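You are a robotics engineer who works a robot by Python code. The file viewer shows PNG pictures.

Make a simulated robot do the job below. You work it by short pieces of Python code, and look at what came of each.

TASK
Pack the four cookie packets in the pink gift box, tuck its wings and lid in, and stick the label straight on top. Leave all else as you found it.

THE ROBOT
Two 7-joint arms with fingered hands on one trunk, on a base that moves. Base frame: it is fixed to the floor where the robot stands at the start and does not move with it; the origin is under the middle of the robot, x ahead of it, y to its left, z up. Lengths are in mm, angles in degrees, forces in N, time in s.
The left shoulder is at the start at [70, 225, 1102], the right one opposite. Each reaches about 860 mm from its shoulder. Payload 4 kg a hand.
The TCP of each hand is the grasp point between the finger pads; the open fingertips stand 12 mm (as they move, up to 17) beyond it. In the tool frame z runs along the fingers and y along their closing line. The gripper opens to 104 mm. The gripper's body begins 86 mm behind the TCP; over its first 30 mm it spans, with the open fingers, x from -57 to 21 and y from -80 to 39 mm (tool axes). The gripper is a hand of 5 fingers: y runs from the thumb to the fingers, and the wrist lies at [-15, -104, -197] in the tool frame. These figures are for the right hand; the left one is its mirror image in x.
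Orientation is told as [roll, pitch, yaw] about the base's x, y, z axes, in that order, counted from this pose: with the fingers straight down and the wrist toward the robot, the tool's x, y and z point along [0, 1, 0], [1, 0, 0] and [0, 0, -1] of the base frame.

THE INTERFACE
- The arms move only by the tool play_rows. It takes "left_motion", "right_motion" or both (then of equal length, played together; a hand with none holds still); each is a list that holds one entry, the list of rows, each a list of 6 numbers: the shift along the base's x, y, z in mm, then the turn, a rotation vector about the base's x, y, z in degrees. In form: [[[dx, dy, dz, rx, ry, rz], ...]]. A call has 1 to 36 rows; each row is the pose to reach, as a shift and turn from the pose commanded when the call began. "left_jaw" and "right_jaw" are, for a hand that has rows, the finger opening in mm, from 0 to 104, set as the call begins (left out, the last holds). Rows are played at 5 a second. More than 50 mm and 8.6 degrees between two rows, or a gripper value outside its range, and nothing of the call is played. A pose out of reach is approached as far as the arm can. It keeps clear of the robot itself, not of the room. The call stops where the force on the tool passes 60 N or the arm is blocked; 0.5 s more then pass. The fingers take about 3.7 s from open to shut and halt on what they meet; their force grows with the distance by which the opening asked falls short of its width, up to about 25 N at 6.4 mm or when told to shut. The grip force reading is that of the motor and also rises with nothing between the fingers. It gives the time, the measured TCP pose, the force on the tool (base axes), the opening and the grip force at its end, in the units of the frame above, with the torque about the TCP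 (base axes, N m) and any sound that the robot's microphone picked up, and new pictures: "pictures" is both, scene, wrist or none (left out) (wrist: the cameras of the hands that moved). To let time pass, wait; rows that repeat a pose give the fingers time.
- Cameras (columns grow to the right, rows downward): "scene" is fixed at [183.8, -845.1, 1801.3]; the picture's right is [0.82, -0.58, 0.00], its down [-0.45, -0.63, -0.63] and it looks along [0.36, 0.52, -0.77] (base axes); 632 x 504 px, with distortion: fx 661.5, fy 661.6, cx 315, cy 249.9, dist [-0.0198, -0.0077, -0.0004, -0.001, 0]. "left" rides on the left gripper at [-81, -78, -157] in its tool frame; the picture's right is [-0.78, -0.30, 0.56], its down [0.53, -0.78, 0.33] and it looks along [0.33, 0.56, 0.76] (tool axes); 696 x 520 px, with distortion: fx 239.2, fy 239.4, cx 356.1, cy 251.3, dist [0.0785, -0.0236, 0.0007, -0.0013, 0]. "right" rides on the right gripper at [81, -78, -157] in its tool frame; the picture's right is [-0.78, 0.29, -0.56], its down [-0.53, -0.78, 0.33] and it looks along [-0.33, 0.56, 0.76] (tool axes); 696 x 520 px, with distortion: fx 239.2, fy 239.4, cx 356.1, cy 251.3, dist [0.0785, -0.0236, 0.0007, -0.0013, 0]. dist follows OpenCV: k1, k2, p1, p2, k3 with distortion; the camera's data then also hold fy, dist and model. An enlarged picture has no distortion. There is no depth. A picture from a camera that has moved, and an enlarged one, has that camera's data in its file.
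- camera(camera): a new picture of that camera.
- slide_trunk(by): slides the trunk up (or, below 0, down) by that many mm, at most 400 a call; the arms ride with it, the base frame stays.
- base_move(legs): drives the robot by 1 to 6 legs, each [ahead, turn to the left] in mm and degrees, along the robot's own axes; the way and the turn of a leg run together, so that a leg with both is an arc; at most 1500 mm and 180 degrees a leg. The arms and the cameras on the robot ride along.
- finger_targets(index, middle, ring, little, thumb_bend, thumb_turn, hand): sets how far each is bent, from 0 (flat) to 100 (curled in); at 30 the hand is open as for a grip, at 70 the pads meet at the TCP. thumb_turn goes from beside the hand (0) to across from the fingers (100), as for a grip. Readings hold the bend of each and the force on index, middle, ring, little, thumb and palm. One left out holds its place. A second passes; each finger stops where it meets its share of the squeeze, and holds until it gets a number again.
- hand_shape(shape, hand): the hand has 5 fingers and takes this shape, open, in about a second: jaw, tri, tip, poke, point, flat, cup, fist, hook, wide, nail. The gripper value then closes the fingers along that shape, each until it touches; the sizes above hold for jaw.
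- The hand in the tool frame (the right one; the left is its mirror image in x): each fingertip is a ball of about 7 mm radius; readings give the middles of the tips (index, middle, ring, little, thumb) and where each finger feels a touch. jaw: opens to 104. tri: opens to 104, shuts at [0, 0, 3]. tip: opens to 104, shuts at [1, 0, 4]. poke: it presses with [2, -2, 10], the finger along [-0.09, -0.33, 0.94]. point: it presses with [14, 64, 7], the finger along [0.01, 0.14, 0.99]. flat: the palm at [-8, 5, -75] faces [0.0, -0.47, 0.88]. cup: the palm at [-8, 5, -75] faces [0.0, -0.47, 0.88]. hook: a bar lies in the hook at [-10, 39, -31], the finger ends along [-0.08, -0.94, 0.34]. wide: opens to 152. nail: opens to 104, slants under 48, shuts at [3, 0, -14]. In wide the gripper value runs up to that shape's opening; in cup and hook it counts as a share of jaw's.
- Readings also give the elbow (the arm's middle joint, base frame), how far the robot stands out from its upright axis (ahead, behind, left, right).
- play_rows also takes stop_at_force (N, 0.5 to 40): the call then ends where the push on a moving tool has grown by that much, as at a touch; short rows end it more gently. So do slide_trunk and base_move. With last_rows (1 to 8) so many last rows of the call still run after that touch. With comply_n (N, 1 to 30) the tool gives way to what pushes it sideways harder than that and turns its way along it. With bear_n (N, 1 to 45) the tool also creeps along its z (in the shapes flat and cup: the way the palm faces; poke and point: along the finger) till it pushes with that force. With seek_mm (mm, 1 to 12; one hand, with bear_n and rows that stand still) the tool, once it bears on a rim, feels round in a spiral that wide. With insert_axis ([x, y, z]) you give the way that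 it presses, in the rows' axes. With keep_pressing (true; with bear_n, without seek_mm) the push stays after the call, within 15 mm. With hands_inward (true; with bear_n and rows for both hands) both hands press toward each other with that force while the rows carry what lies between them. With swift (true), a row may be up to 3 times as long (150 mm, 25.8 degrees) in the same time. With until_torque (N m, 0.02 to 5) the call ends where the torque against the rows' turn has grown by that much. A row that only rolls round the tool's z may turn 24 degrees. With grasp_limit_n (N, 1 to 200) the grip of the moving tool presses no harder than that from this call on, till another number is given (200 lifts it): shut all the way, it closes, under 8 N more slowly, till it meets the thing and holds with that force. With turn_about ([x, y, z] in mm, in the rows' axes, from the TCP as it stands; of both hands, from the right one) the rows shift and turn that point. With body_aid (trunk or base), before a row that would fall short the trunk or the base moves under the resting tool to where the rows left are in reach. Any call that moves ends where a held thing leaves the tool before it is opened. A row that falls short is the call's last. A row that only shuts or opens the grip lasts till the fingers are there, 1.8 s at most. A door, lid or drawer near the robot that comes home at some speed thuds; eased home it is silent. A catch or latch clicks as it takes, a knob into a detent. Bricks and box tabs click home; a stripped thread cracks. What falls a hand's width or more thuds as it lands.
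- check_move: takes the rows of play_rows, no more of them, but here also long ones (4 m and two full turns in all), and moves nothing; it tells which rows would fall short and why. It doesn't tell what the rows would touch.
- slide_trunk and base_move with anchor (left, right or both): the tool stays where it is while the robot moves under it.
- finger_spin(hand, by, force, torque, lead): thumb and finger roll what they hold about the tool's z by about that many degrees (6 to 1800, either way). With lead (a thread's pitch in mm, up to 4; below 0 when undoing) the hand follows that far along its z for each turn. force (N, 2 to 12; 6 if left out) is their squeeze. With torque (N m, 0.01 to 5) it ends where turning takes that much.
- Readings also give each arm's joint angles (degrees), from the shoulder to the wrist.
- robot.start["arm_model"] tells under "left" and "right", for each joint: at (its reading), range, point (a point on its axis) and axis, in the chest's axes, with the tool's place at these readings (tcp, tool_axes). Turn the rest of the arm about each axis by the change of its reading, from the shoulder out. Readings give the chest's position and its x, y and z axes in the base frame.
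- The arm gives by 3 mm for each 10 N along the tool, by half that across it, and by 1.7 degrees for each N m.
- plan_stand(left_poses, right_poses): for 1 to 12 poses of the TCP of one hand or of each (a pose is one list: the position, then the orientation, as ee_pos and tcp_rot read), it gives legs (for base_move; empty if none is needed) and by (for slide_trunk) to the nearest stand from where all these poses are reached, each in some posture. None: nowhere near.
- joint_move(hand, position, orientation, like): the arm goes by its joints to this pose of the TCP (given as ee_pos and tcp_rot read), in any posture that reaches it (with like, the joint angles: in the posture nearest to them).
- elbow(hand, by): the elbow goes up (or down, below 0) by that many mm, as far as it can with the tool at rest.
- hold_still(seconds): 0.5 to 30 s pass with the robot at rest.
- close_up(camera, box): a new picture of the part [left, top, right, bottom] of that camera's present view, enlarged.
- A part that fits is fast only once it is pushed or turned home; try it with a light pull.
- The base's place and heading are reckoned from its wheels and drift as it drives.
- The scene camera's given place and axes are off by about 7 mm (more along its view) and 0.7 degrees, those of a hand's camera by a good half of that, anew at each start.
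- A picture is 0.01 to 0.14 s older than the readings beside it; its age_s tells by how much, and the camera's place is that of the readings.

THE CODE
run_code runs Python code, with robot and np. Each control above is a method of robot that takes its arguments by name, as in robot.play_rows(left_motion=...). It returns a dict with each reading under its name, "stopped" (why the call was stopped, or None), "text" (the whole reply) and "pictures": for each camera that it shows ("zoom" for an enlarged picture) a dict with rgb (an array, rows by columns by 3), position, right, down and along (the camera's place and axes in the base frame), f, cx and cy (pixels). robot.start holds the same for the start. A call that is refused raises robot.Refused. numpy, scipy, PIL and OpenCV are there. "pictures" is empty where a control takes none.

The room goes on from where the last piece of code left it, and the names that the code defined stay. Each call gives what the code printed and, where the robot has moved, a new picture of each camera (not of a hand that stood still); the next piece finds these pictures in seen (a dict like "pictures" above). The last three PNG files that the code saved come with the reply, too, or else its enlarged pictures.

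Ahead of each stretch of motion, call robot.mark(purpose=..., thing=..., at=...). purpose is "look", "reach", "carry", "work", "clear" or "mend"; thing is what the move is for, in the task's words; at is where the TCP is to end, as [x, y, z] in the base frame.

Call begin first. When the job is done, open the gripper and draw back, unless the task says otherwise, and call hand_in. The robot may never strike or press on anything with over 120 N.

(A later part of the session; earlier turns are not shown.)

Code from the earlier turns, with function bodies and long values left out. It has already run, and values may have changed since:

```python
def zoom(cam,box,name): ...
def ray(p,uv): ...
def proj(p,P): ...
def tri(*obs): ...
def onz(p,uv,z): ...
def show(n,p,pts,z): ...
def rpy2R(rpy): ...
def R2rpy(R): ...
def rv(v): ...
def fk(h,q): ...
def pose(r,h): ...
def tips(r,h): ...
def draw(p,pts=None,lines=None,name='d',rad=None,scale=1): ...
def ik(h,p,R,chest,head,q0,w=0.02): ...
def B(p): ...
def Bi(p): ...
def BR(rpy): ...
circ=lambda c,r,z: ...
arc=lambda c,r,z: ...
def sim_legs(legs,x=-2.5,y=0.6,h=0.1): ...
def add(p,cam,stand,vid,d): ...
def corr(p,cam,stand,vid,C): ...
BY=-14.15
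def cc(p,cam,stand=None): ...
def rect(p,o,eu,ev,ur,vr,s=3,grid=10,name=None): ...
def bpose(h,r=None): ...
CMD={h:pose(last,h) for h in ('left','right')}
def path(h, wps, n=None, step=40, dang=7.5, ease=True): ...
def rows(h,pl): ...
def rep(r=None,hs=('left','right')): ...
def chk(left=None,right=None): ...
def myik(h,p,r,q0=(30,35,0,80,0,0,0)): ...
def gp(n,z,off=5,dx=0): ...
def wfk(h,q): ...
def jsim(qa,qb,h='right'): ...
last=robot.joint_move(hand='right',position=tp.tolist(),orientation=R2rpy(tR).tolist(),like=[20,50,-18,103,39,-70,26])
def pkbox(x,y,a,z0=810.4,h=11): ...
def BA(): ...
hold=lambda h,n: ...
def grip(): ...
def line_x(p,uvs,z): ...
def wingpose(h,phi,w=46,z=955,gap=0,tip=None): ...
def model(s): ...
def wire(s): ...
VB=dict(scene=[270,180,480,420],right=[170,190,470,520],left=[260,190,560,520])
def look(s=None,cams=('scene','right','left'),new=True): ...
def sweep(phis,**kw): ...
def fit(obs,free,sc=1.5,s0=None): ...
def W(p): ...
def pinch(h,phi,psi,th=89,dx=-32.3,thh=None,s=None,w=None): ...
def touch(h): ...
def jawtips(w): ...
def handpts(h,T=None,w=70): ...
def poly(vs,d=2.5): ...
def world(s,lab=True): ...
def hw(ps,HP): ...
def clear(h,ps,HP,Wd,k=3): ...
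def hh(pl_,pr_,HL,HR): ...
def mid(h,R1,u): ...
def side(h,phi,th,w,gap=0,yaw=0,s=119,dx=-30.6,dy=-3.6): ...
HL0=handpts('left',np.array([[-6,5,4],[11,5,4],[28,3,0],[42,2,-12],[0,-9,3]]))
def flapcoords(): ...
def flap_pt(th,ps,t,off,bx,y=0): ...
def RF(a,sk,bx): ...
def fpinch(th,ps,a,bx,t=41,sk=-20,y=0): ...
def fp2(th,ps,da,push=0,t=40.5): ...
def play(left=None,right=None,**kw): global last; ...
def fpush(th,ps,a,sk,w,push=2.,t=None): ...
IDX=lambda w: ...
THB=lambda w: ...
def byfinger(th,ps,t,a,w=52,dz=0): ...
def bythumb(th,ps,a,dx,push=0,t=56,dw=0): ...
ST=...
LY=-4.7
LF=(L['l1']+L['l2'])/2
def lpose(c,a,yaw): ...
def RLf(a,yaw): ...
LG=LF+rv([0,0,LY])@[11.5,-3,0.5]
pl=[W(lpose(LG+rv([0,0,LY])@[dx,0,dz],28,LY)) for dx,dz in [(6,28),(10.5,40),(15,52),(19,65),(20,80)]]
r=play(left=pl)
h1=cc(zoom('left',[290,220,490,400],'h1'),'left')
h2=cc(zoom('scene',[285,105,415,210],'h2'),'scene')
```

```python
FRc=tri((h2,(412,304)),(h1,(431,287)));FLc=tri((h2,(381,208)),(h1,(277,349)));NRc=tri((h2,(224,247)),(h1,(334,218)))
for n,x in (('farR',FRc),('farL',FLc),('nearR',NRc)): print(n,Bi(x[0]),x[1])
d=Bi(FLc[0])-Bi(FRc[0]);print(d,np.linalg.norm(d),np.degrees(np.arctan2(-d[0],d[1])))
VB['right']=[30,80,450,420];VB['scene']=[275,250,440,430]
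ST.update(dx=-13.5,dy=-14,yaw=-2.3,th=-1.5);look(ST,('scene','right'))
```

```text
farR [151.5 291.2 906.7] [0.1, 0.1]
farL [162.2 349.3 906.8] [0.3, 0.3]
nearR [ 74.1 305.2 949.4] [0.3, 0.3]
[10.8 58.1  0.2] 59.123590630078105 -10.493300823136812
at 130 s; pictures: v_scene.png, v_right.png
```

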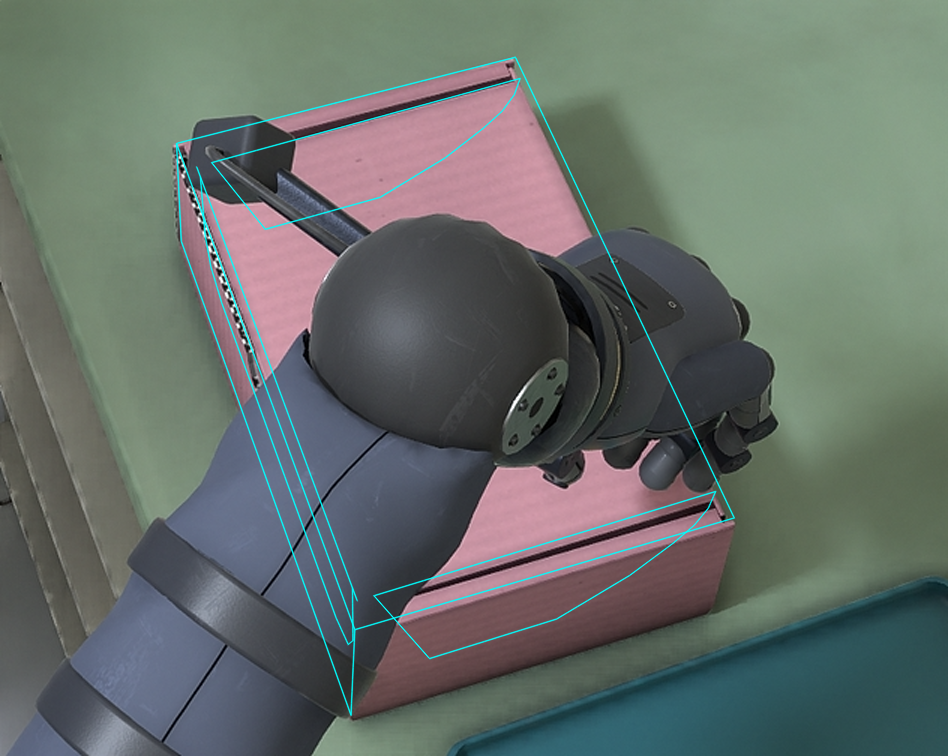

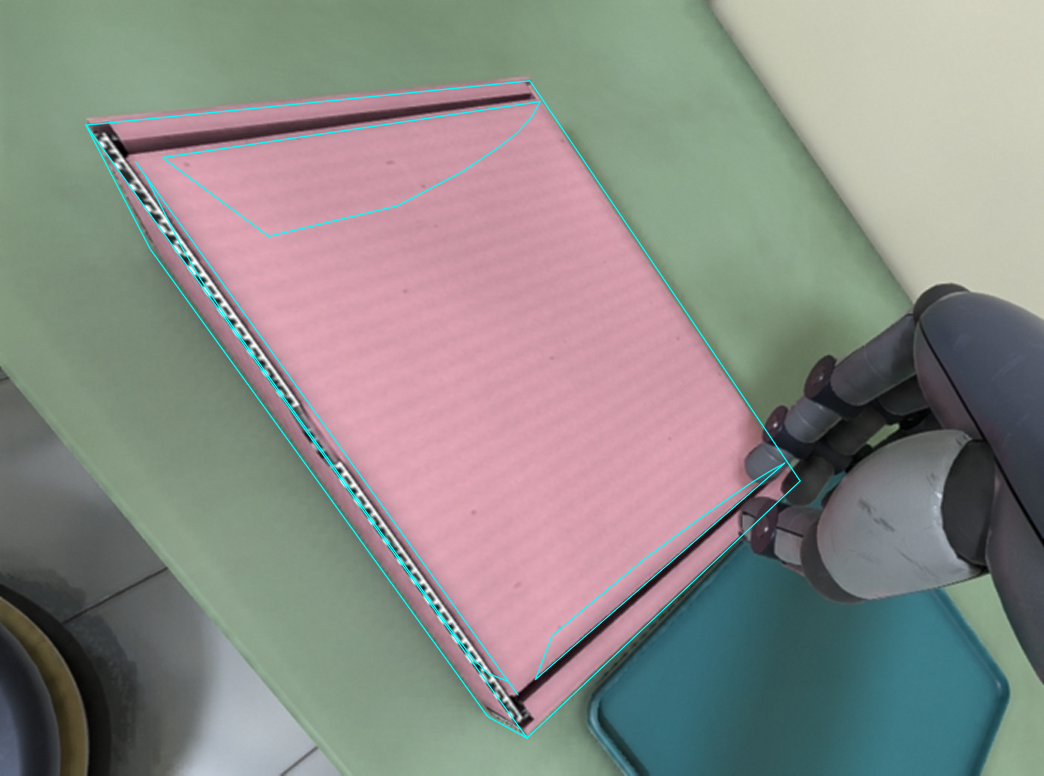

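```python
ST.update(dx=-14,dy=-13.5,yaw=-2.2)
pm,Rm=pose(last,'left');FE=Rm.T@((FRc[0]+FLc[0])/2-pm)
RP=rv([0,0,8.3])@rv([0,0,-BY])@CMD['left'][1]
LC=np.array([-13,-13.5,0]);Rb=rv([0,0,ST['yaw']])
tgt=LC+Rb@[45,0,884]-RP@FE;print(tgt)
plf=path('left',[([15,150,957],mid('left',RP,.6)),(tgt,RP)],step=32)
HR4=handpts('right',last['right_fingertips']);print(min(hh(a,CMD['right'],HL0,HR4) for a in plf))
c=robot.check_move(left_motion=rows('left',plf+[W((tgt+[-12,0,-38],RP))]))['text'];print(c[:300])
if c.startswith('every'):
    r=play(left=plf)
    k1=cc(zoom('right',[60,110,370,410],'k1'),'right');k2=cc(zoom('left',[290,220,490,400],'k2'),'left')
```

```text
[-35.7 -20.1 936.1]
(68, 'index3', 'index2')
every row is in reach
left fingertips at the last pose, as now bent (base frame): [[547.0, -391.0, 899.0], [554.0, -375.0, 900.0], [556.0, -358.0, 898.0], [551.0, -340.0, 901.0], [544.0, -383.0, 891.0]]
t 134.2 stopped None {'left_touch': [[-2.9, -2.3, 3.2], [11.7, -0.5, 3.3], None, None, [0.2, -2.0, 2.9]], "left joints allow a turn about the tool's z of": [150.0, -20.0]}
  left [-35.3 -22.8 936.9] [-12.5 -62.1   4.3] F [ 0.3 -0.7 -0.1] w 0.0 gf 5.9 ff [4.4, 0.9, 0.1, 0.0, 4.8, 0.0] 
    q [29.2, 1.3, -78.5, 85.8, -71.0, -72.5, 98.1] el [-326.4  322.5  945.8] 
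    tips [[-4.4, 3.3, 4.2], [11.1, 4.4, 2.8], [26.0, 3.1, -0.6], [42.1, 1.9, -12.2], [0.2, -7.4, 3.2]]
at 134 s; pictures: scene, left, k1.png, k2.png
```

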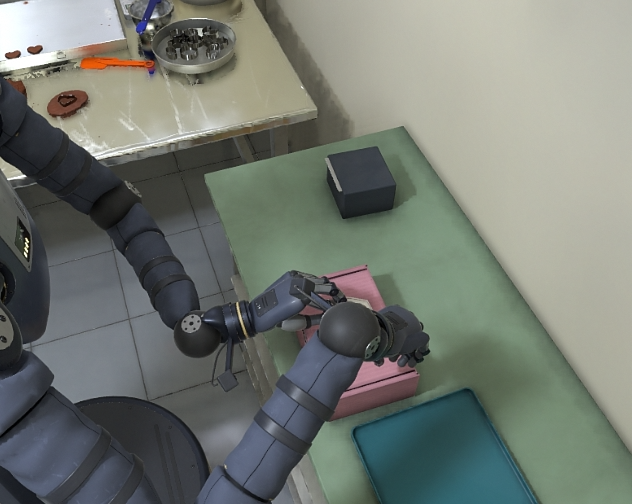

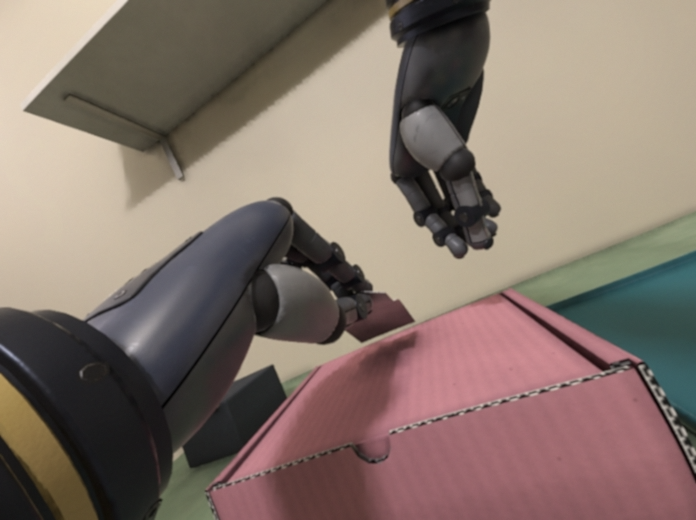

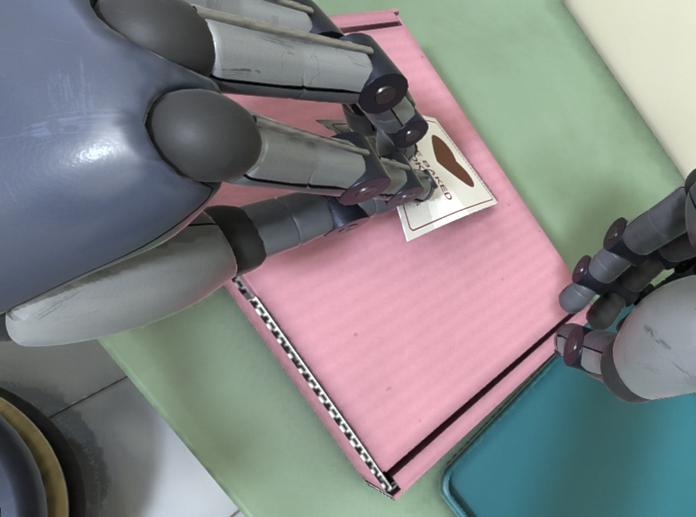

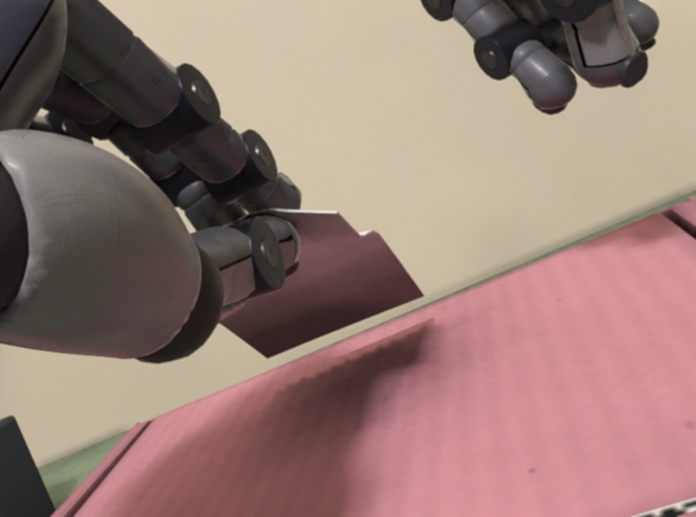

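```python
k3=cc(zoom('right',[210,160,320,265],'k3'),'right')
conv=lambda p,q,uv:proj(q,np.add(*[x*s for x,s in zip(ray(p,uv),(1,200))]))[0]
FRc=tri((k1,(496,202)),(k2,(423,296)));FLc=tri((k1,(434,118)),(k2,(268,357)));NRc=tri((k1,(408,241)),(k2,(337,212)))
for n,x in (('farR',FRc),('farL',FLc),('nearR',NRc)): print(n,Bi(x[0]),x[1])
d=Bi(FLc[0])-Bi(FRc[0]);print(d,np.linalg.norm(d),np.degrees(np.arctan2(-d[0],d[1])))
d=Bi(FRc[0])-Bi(NRc[0]);print(d,np.linalg.norm(d),np.degrees(np.arctan2(d[1],d[0])))
a,b=line_x(k1,[(239,279),(388,487)],875);print(a,b,np.degrees(np.arctan2(-(a-b)[0],(a-b)[1])))
a,b=line_x(k1,[(402,25),(568,265)],875);print(a,b,np.degrees(np.arctan2(-(a-b)[0],(a-b)[1])))
```

```text
farR [ 34.7 -41.2 883.5] [3.2, 3.2]
farL [ 33.2  18.  885.5] [3.1, 3.1]
nearR [-41.6 -43.5 928.9] [2.6, 2.6]
[-1.5 59.2  2. ] 59.28477526143274 1.4713066192069422
[ 76.3   2.3 -45.4] 88.8640844485912 1.706701411057798
[-87.2 -11.2 875. ] [ -91.7 -118.8  875. ] -2.3883622308898924
[ 61.8  88.4 875. ] [ 57.  -95.4 875. ] -1.5019276170001024
at 134 s; pictures: k3.png
```

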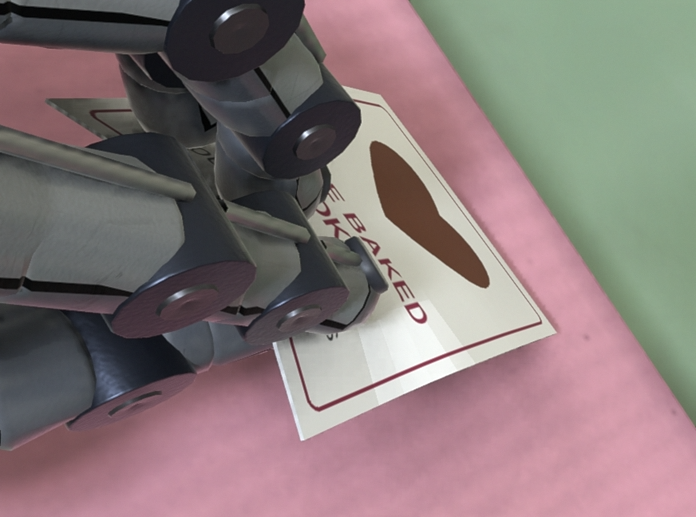

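```python
fe=(FRc[0]+FLc[0])/2;p0,R_=CMD['left'];Rz=rv([0,0,-3.6]);Rw=rv([0,0,BY+ST['yaw']])
p1=fe+Rz@(p0-fe)+Rw@[-2,-3.5,0];R1=Rz@R_
pl=[(p1+Rw@[dx,0,dz],R1) for dx,dz in [(0,-3),(0,-9),(-4,-17),(-8,-26),(-10.5,-34),(-11.5,-38)]]
print(clear('left',pl[-1],handpts('left',last['left_fingertips']),world(ST,False)))
r=play(left=pl)
print(touch('left'))
k1=cc(zoom('right',[60,110,370,410],'k1'),'right');k2=cc(zoom('left',[290,210,490,390],'k2'),'left')
_=rect(k1,[0,0,876],[0,-1,0],[1,0,0],[-115,140],[-100,75],s=4,name='k3')
```

```text
[(6.1, 'lid', 'th2'), (7.3, 'front', 'th2'), (9.1, 'flap', 'th2')]
t 135.8 stopped None {'left_touch': [[-4.0, -1.9, 3.0], [11.4, 0.4, 2.7], None, None, [-1.0, -1.7, 2.4]], "left joints allow a turn about the tool's z of": [150.0, -30.0]}
  left [-50.4 -20.3 898. ] [-12.5 -62.    0.8] F [ 0.6  0.2 -0.2] w 0.0 gf 5.3 ff [4.8, 0.6, 0.0, 0.0, 4.9, 0.1] 
    q [27.2, 3.3, -81.0, 83.1, -74.5, -70.2, 104.8] el [-343.2  334.1  941. ] 
    tips [[-5.5, 2.6, 4.0], [10.2, 5.8, 3.2], [26.0, 3.1, -0.6], [42.1, 1.9, -12.2], [0.2, -7.4, 3.2]]
[[-49.4, -24.9, 895.4], [-45.8, -9.7, 896.0], None, None, [-49.3, -21.8, 895.5]]
at 136 s; pictures: scene, left, k1.png, k2.png, k3.png
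```

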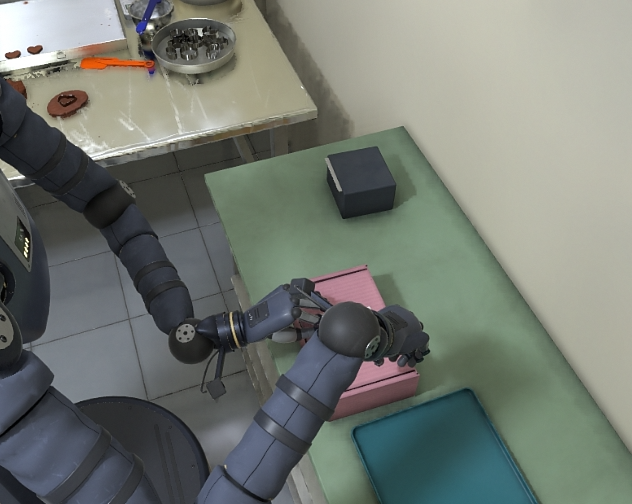

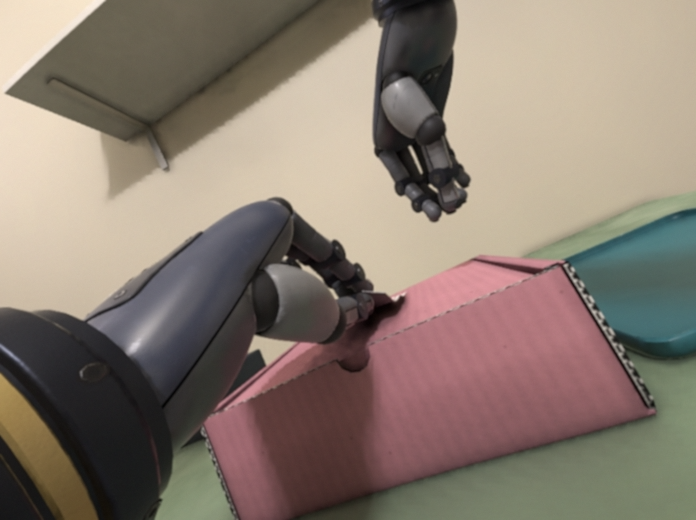

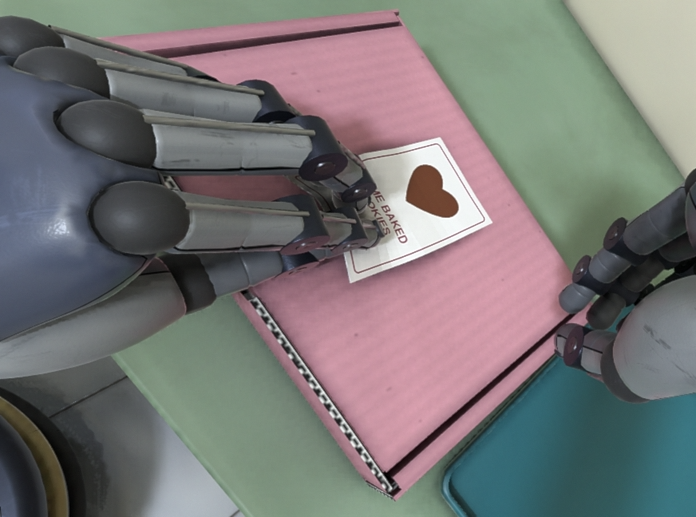

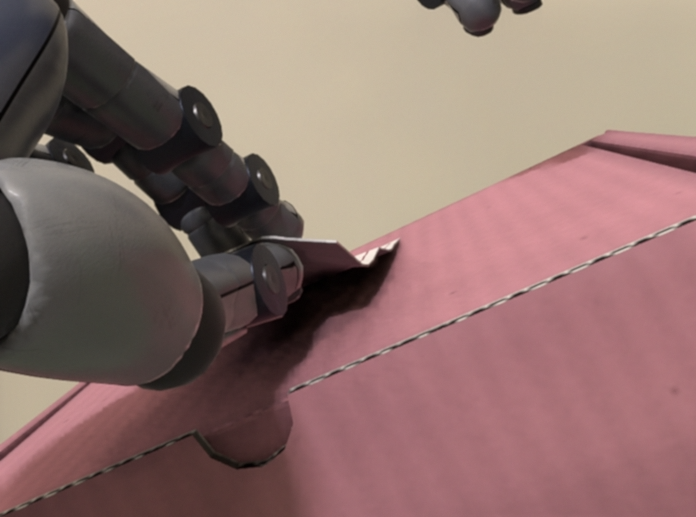

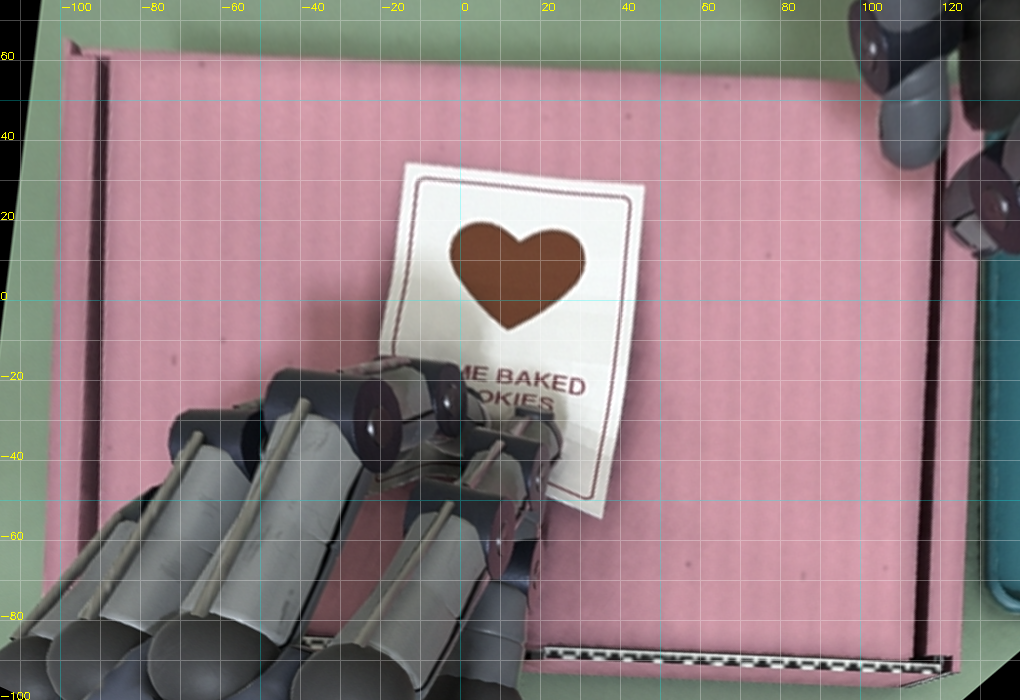

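```python
fe=B([31.4,-16.3,876]);p0,R_=CMD['left'];Rz=rv([0,0,3.2])
plf=[(fe+rv([0,0,a])@(p0-fe),rv([0,0,a])@R_) for a in (0.8,1.8,2.7,3.2,3.2,3.2)]
RPR=[0,3,5]
pr=path('right',[([15,-45,925],[0,2,10]),([17,-13,903],RPR)],n=6)
HLc=handpts('left',last['left_fingertips']);dd=min(hh(a,b,HLc,HR4) for a,b in zip(plf,pr));print(dd,hh(plf[-1],W(([17,-13,887],RPR)),HLc,HR4))
if dd[0]>12:
    r=play(plf,pr)
    k1=cc(zoom('right',[190,140,520,470],'k1'),'right');k2=cc(zoom('left',[290,210,490,390],'k2'),'left')
    _=rect(k1,[0,0,876],[0,-1,0],[1,0,0],[-115,140],[-100,75],s=4,name='k3')
```

```text
(24, 'middle2', 'th2') (19, 'middle2', 'th1')
t 137.5 stopped None {'left_touch': [[-4.2, -2.4, 3.0], [10.9, 0.0, 3.0], None, None, [-1.7, -2.6, 3.3]], "left joints allow a turn about the tool's z of": [150.0, -20.0], "right joints allow a turn about the tool's z of": [70.0, -140.0]}
  left [-49.1 -24.2 898.6] [-12.5 -62.1   3.6] F [0.8 0.  0.7] w 0.0 gf 5.6 ff [4.7, 0.7, 0.0, 0.0, 4.9, 0.0] 
    q [27.1, 0.7, -81.3, 80.6, -74.5, -73.4, 104.1] el [-338.5  318.6  940.3] 
    tips [[-5.5, 2.6, 4.0], [10.2, 5.8, 3.2], [26.0, 3.1, -0.6], [42.1, 1.9, -12.2], [0.2, -7.4, 3.2]]
  right [ 16.9 -14.9 904.3] [-0.2  3.   4.9] F [-0.1 -0.5  0. ] w 2.9 gf 0.1 ff [0.0, 0.1, 0.0, 0.0, 0.1, 0.0] 
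    q [36.3, 19.1, -36.1, 98.0, 19.3, -86.7, 31.6] el [-301.8 -212.9  988. ] 
    tips [[6.1, 9.2, 3.7], [-10.6, 9.2, 4.2], [-26.6, 8.5, 0.6], [-41.2, 12.0, -12.2], [0.0, -9.9, 2.7]]
at 137 s; pictures: scene, right, left, k1.png, k2.png, k3.png
```

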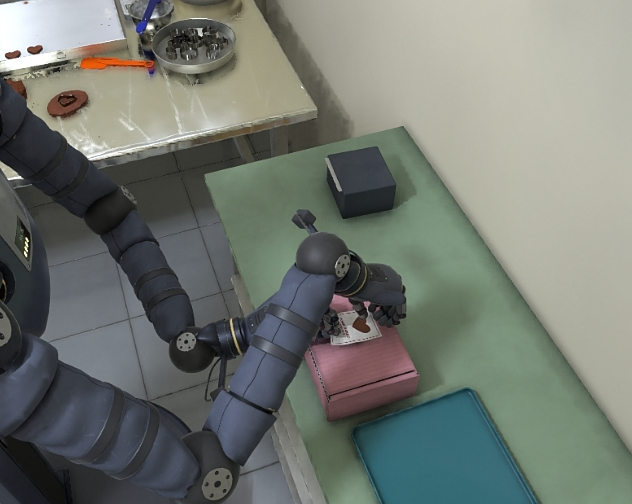

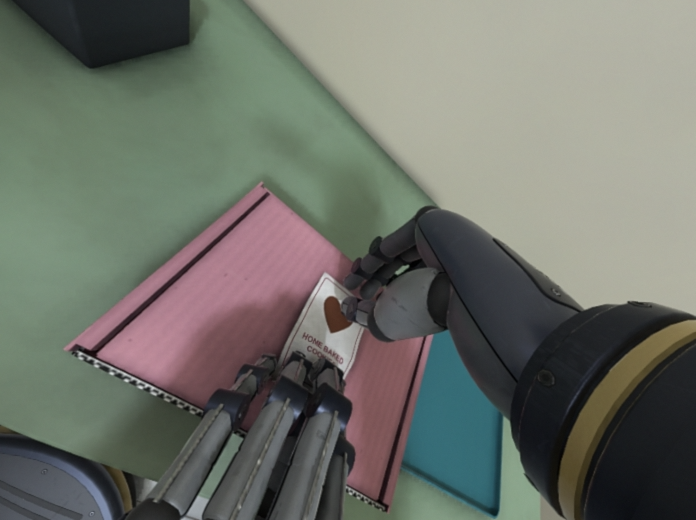

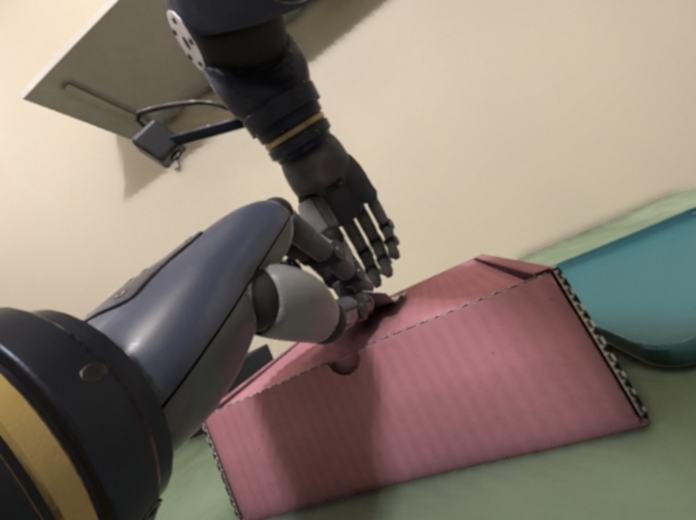

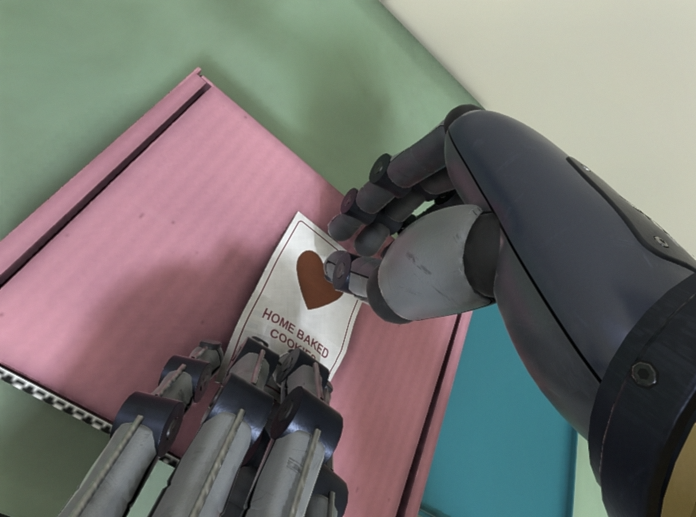

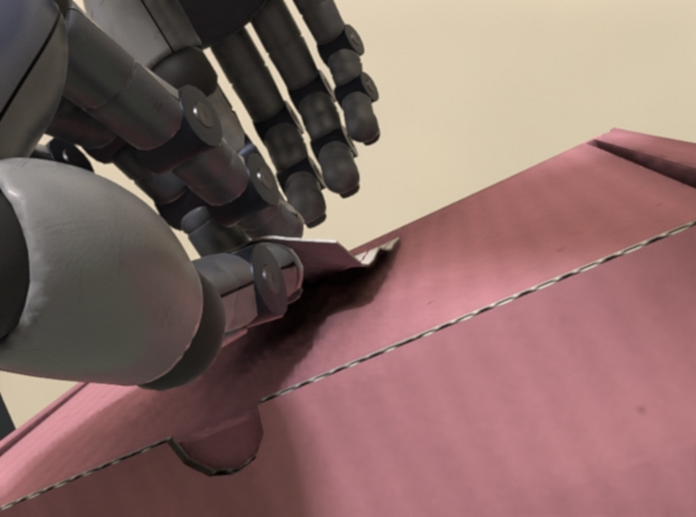

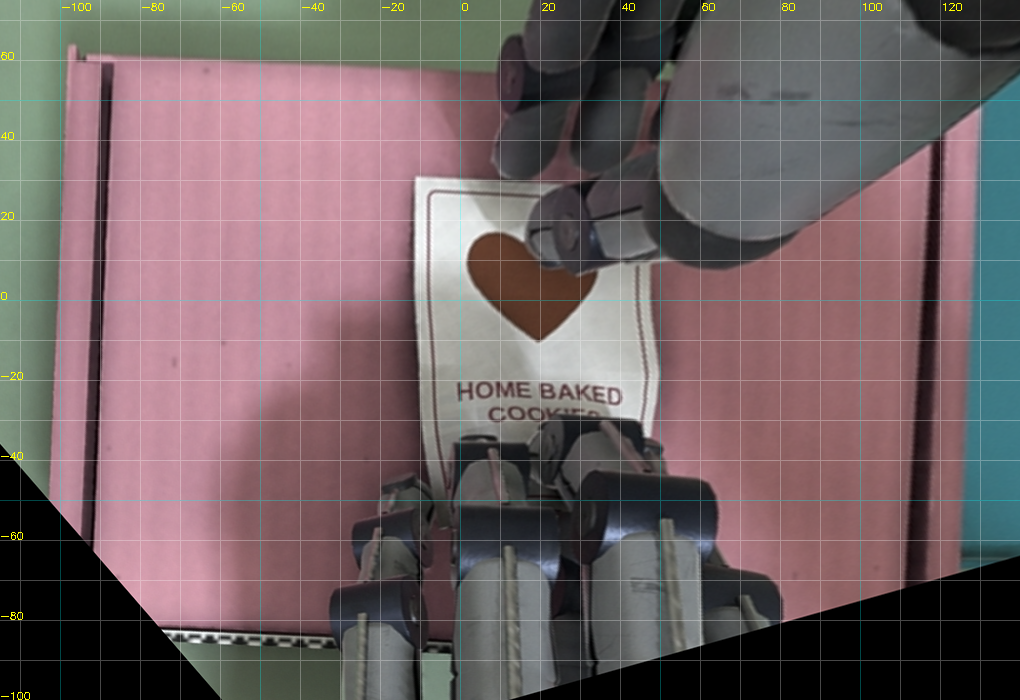

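```python
print(bpose('left'), bpose('right'))
r=robot.camera(camera='scene')
from PIL import Image
Image.fromarray(r['pictures']['scene']['rgb']).save('/tmp/s.png')
r=robot.camera(camera='right')
Image.fromarray(r['pictures']['right']['rgb']).save('/tmp/r.png')
r=robot.camera(camera='left')
Image.fromarray(r['pictures']['left']['rgb']).save('/tmp/l.png')
```

```text
(array([-49.1, -24.2, 898.6]), array([-12.5, -62.1,   3.6])) (array([ 16.9, -14.9, 904.3]), array([-0.2,  3. ,  4.9]))
at 137 s; pictures: s.png, r.png, l.png
```

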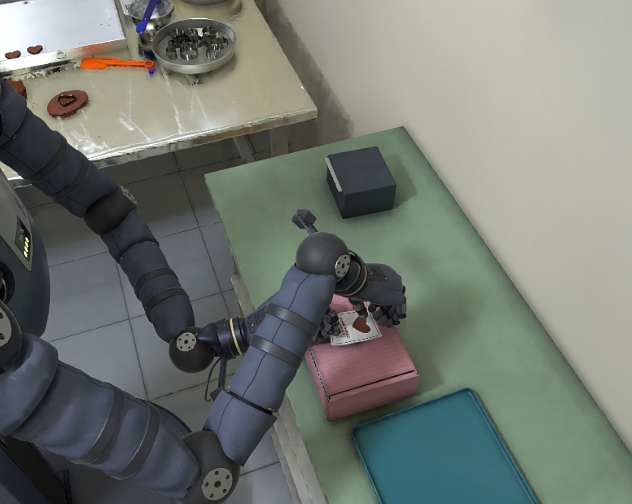

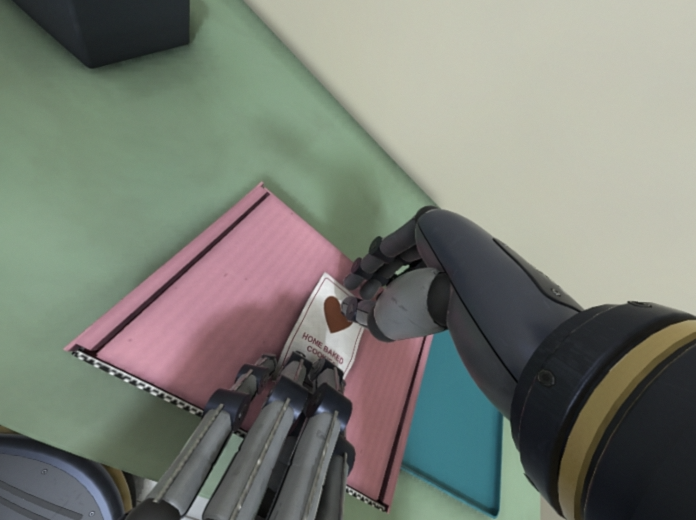

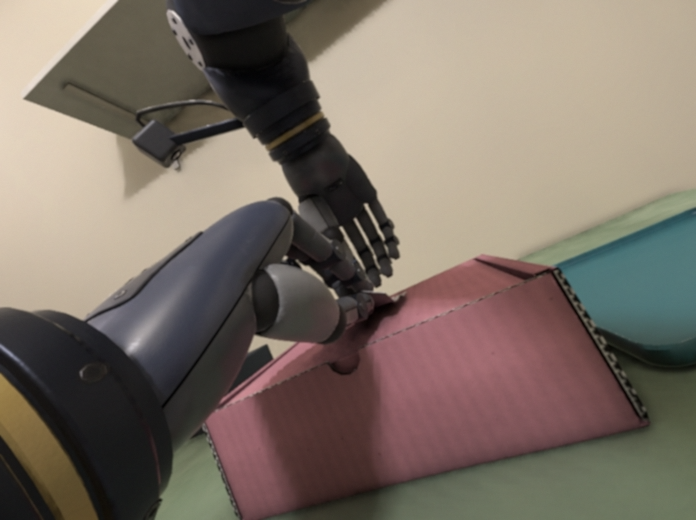

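```python
zr=zoom('right',[40,150,500,495],'zr')
rect(cc(zr,'right'),[0,0,876],[0,-1,0],[1,0,0],[-115,140],[-100,75],s=4,name='rr')
zs=zoom('scene',[280,280,440,408],'zs')
print(CMD['left'][0], Bi(CMD['left'][0]), Bi(CMD['right'][0]))
print(Bi(tips(last,'right')).round(1)); print(Bi(tips(last,'left')).round(1))
```

```text
[ 543.7 -385.6  898.1] [-49.5 -23.2 898.1] [ 17. -13. 903.]
[[ 25.4  -8.1 900.1]
 [ 26.8 -24.7 899.7]
 [ 27.6 -40.7 903.3]
 [ 33.  -54.8 916. ]
 [  6.9 -15.8 902.1]]
[[-45.1 -30.2 899.6]
 [-42.2 -14.5 901.2]
 [-44.8   1.6 899. ]
 [-53.4  19.3 901.6]
 [-49.7 -24.8 890.6]]
at 137 s; pictures: zr.png, rr.png, zs.png
```

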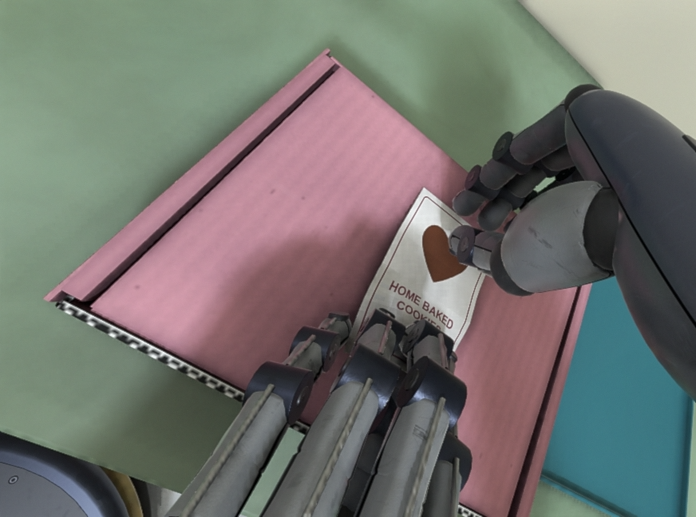

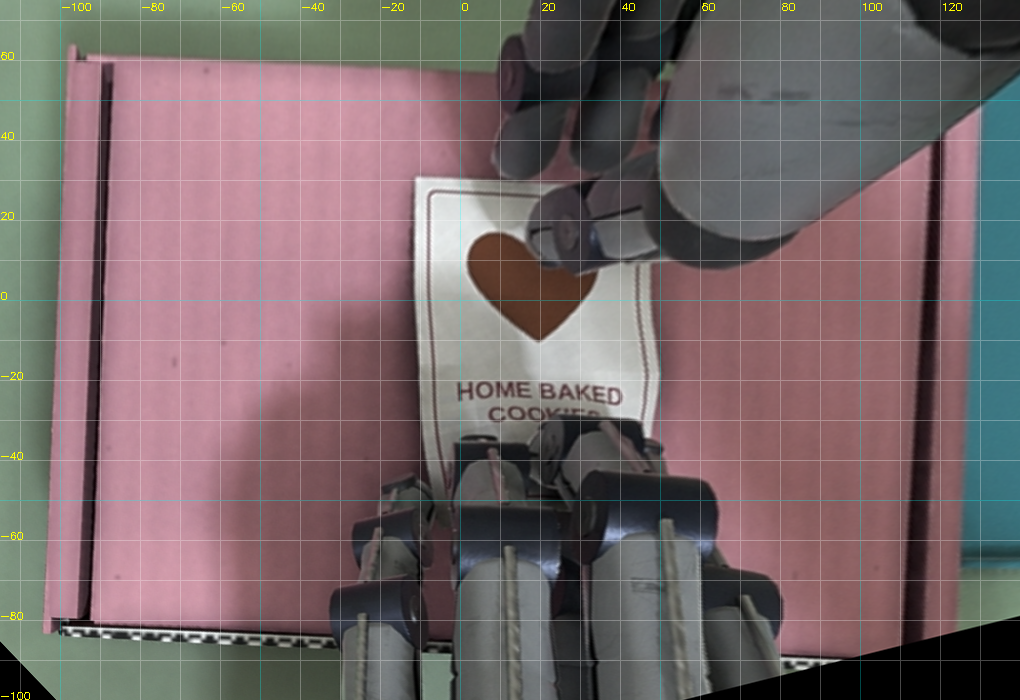

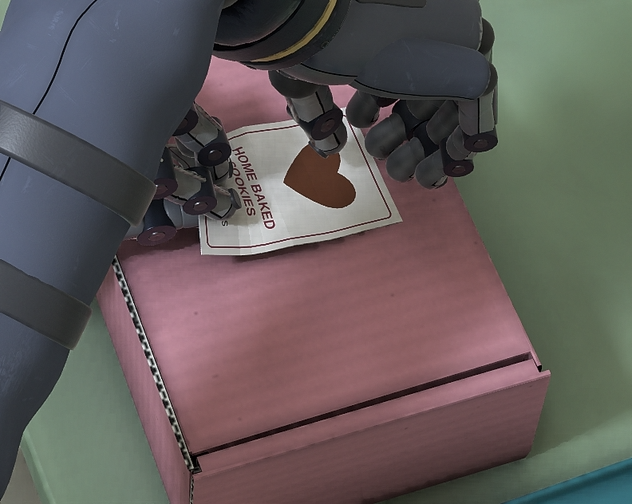

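```python
tgt=([14,-15,881],RPR)
try: print(hh(CMD['left'],W(([14,-15,885],RPR)),HLc,HR4))
except Exception as e: print(e)
robot.mark(purpose='work',thing='label',at=B([14,-15,885]).tolist())
play(right=path('right',[([14.5,-15,892],RPR),tgt],n=7,ease=False),stop_at_force=4,pictures='both')
print(touch('right'),touch('left'))
print(last['text'][:600])
zr=zoom('right',[40,150,500,495],'zr')
rect(cc(zr,'right'),[0,0,876],[0,-1,0],[1,0,0],[-115,140],[-100,75],s=4,name='rr')
zs=zoom('scene',[280,280,440,408],'zs')
```

```text
(16, 'middle2', 'th1')
t 139.5 stopped stopped in row 7 (right hand): the force on the tool changed by as much as was asked; the commanded pose now lies on the row's line, as far along as the tool got {'left_touch': [[-2.5, -2.5, 4.2], [11.8, -1.0, 3.9], None, None, [-0.5, -1.4, 2.3]], 'right_touch': [[10.2, 10.1, 11.6], None, None, None, None], "right joints allow a turn about the tool's z of": [80.0, -140.0], 'stopped in row 7 (right hand)': "the force on the tool changed by as much as was asked; the commanded pose now lies on the row's line, as far along as the tool got"}
  right [ 15.7 -14.9 887.3] [-0.2  3.   4.9] F [0.4 0.2 0.7] w 3.1 gf 0.0 ff [0.4, 0.0, 0.0, 0.0, 0.0, 0.0] 
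    q [34.6, 19.3, -36.5, 97.2, 18.4, -84.3, 31.6] el [-307.9 -214.5  982.4] 
    tips [[6.1, 9.2, 3.7], [-10.6, 9.2, 4.2], [-26.6, 8.5, 0.6], [-41.2, 12.0, -12.2], [0.0, -9.9, 2.7]]
[[24.3, -4.0, 875.2], None, None, None, None] [[-47.0, -27.6, 894.7], [-44.7, -13.4, 894.7], None, None, [-47.9, -25.3, 896.4]]
t: 139.5
left_ee_pos: [543.8, -386.8, 898.6]
left_tcp_rot: [-12.5, -62.1, -10.6]
left_wrist_force: [1.2, -0.2, 0.0]
left_moment: [0.01, -0.01, 0.01]
left_gripper_width: 0.0
left_grip_force: 3.2
left_shape: jaw
left_bend: [70.0, 70.0, 71.0, 72.0, 70.0, 100.0]
left_finger forces: [3.4, 0.3, 0.0, 0.0, 3.9, 0.0]
left_fingertips: [[-5.5, 2.6, 4.0], [10.3, 5.5, 3.9], [26.0, 3.1, -0.6], [42.1, 1.9, -12.2], [0.2, -7.4, 3.2]]
left_touch: [[-2.5, -2.5, 4.2], [11.8, -1.0, 3.9], -, -, [-0.5, -1.4, 2.3]]
left_joint angles: [27.1, 0.7, -81.3, 80.6, -74.5, -73.4, 104.2]
left_elbow: [347.1, 16.5, 940.3]
right
at 139 s; pictures: scene, right, zr.png, rr.png, zs.png
```

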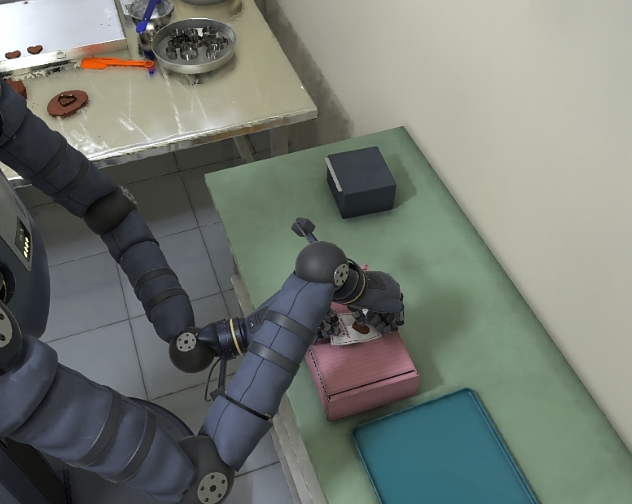

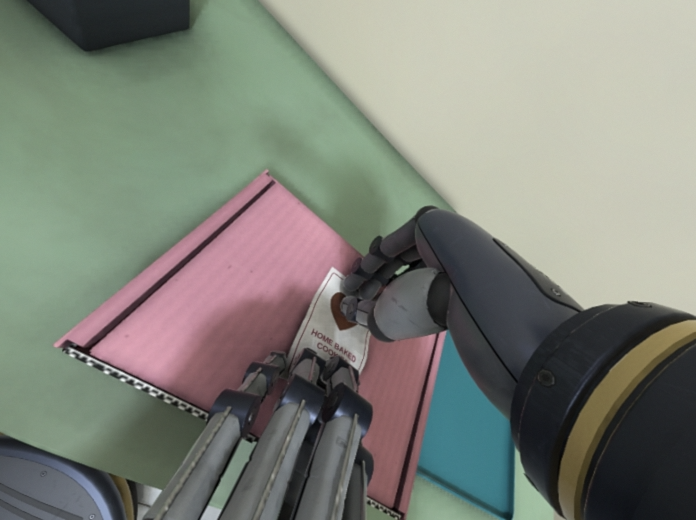

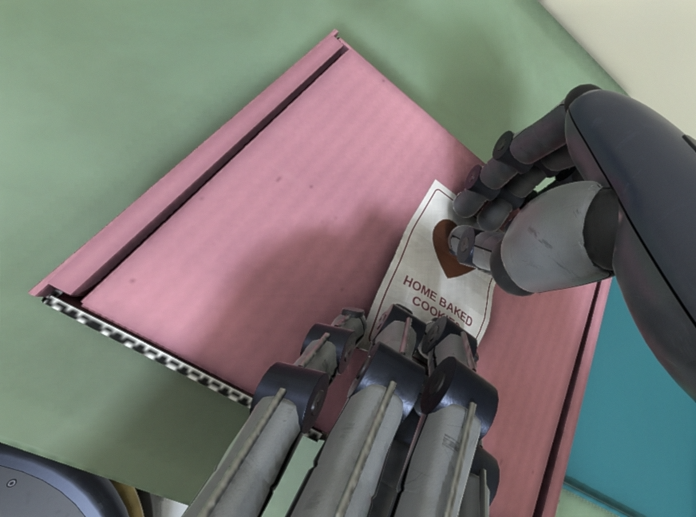

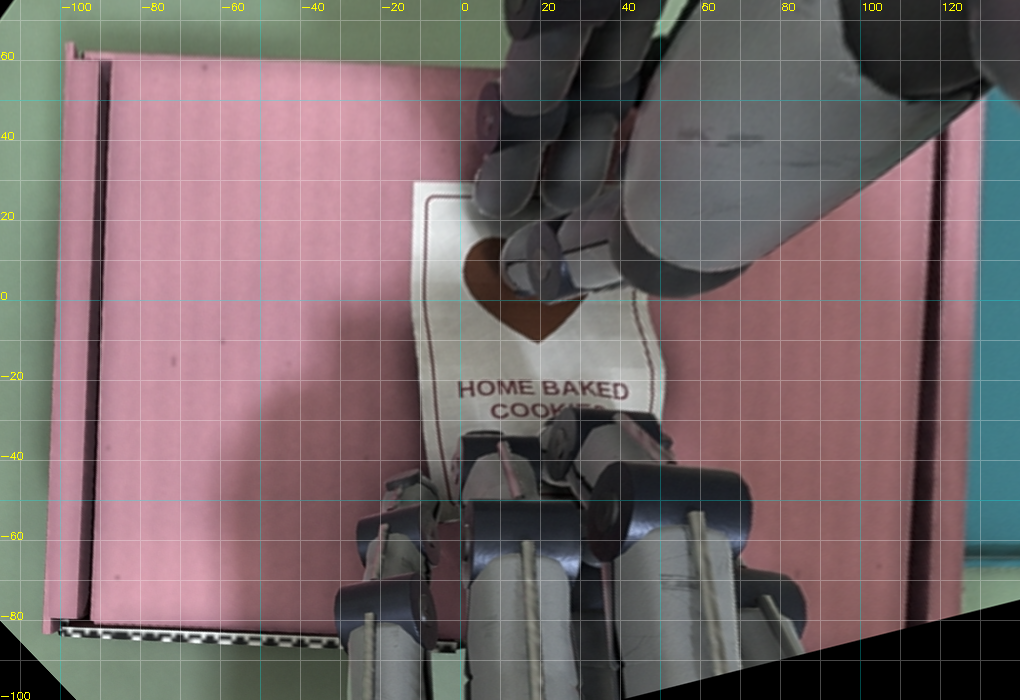

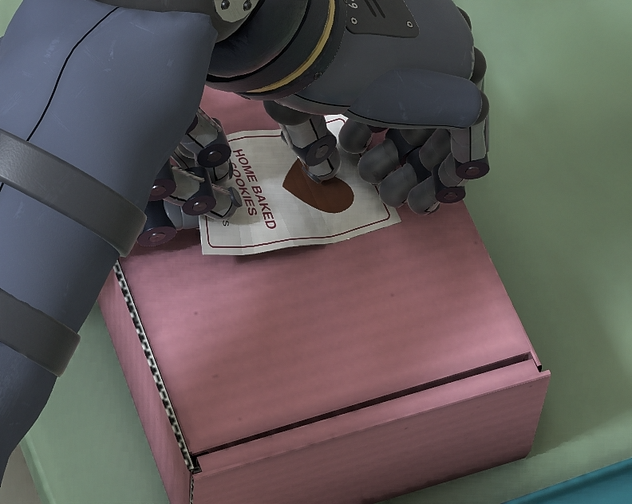

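```python
zr2=zoom('right',[270,250,390,340],'zr2')
rect(cc(zr2,'right'),[0,0,876],[0,-1,0],[1,0,0],[-30,60],[-30,50],s=10,name='rr2')
zs2=zoom('scene',[300,300,430,404],'zs2')
rect(cc(zs2,'scene'),[0,0,876],[0,-1,0],[1,0,0],[-30,140],[-100,75],s=5,name='rs2')
import os; os.remove('zs2.png')
```

```text
at 139 s; pictures: zr2.png, rr2.png, rs2.png
```

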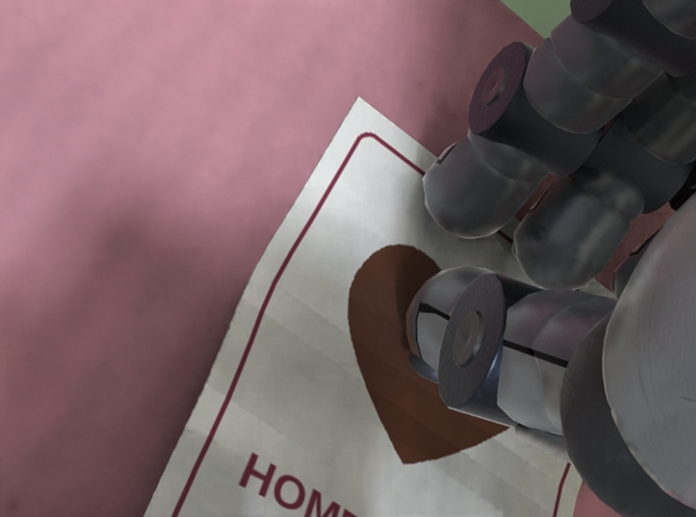

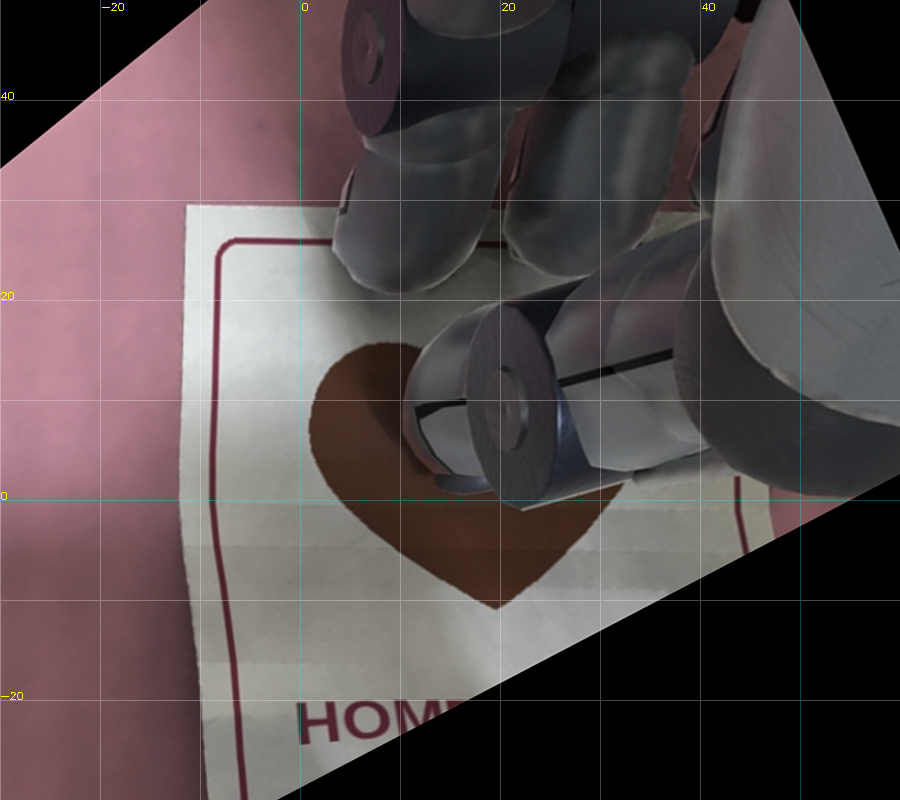

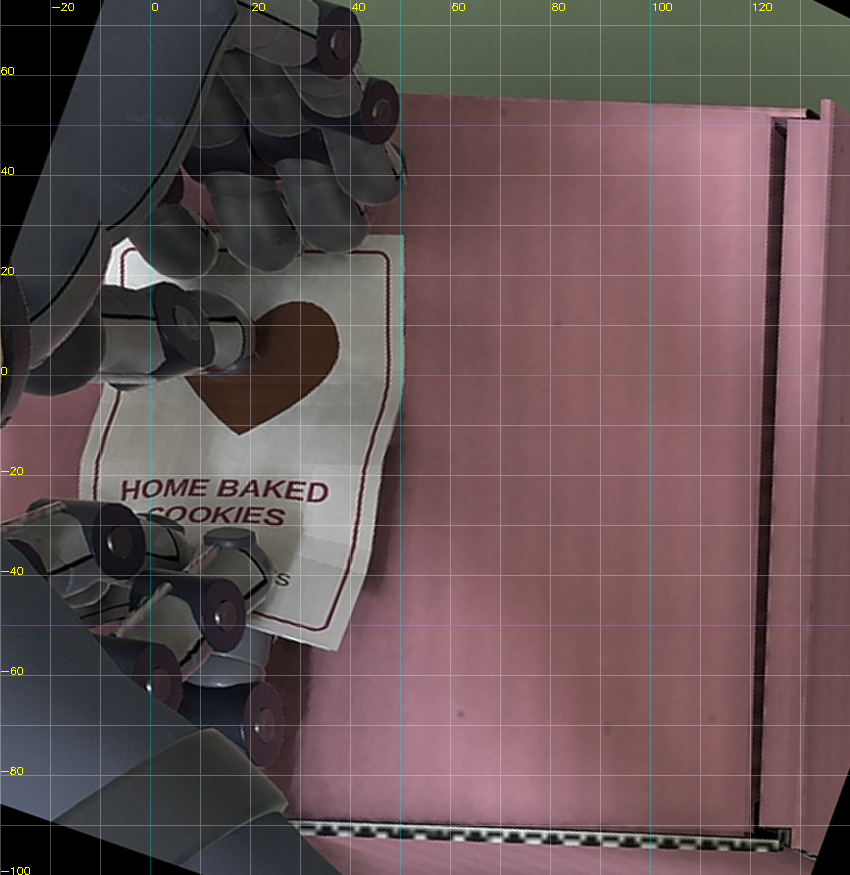

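```python
print(ST)
RL=rv([0,0,-BY])@CMD['left'][1]
print(R2rpy(RL))
```

```text
{'dx': -14, 'dy': -13.5, 'yaw': -2.2, 'th': -1.5, 'pl': 88, 'pr': 88, 'ps': 90}
[-12.  -62.    3.2]
at 139 s; pictures: none, as the robot has not moved
```

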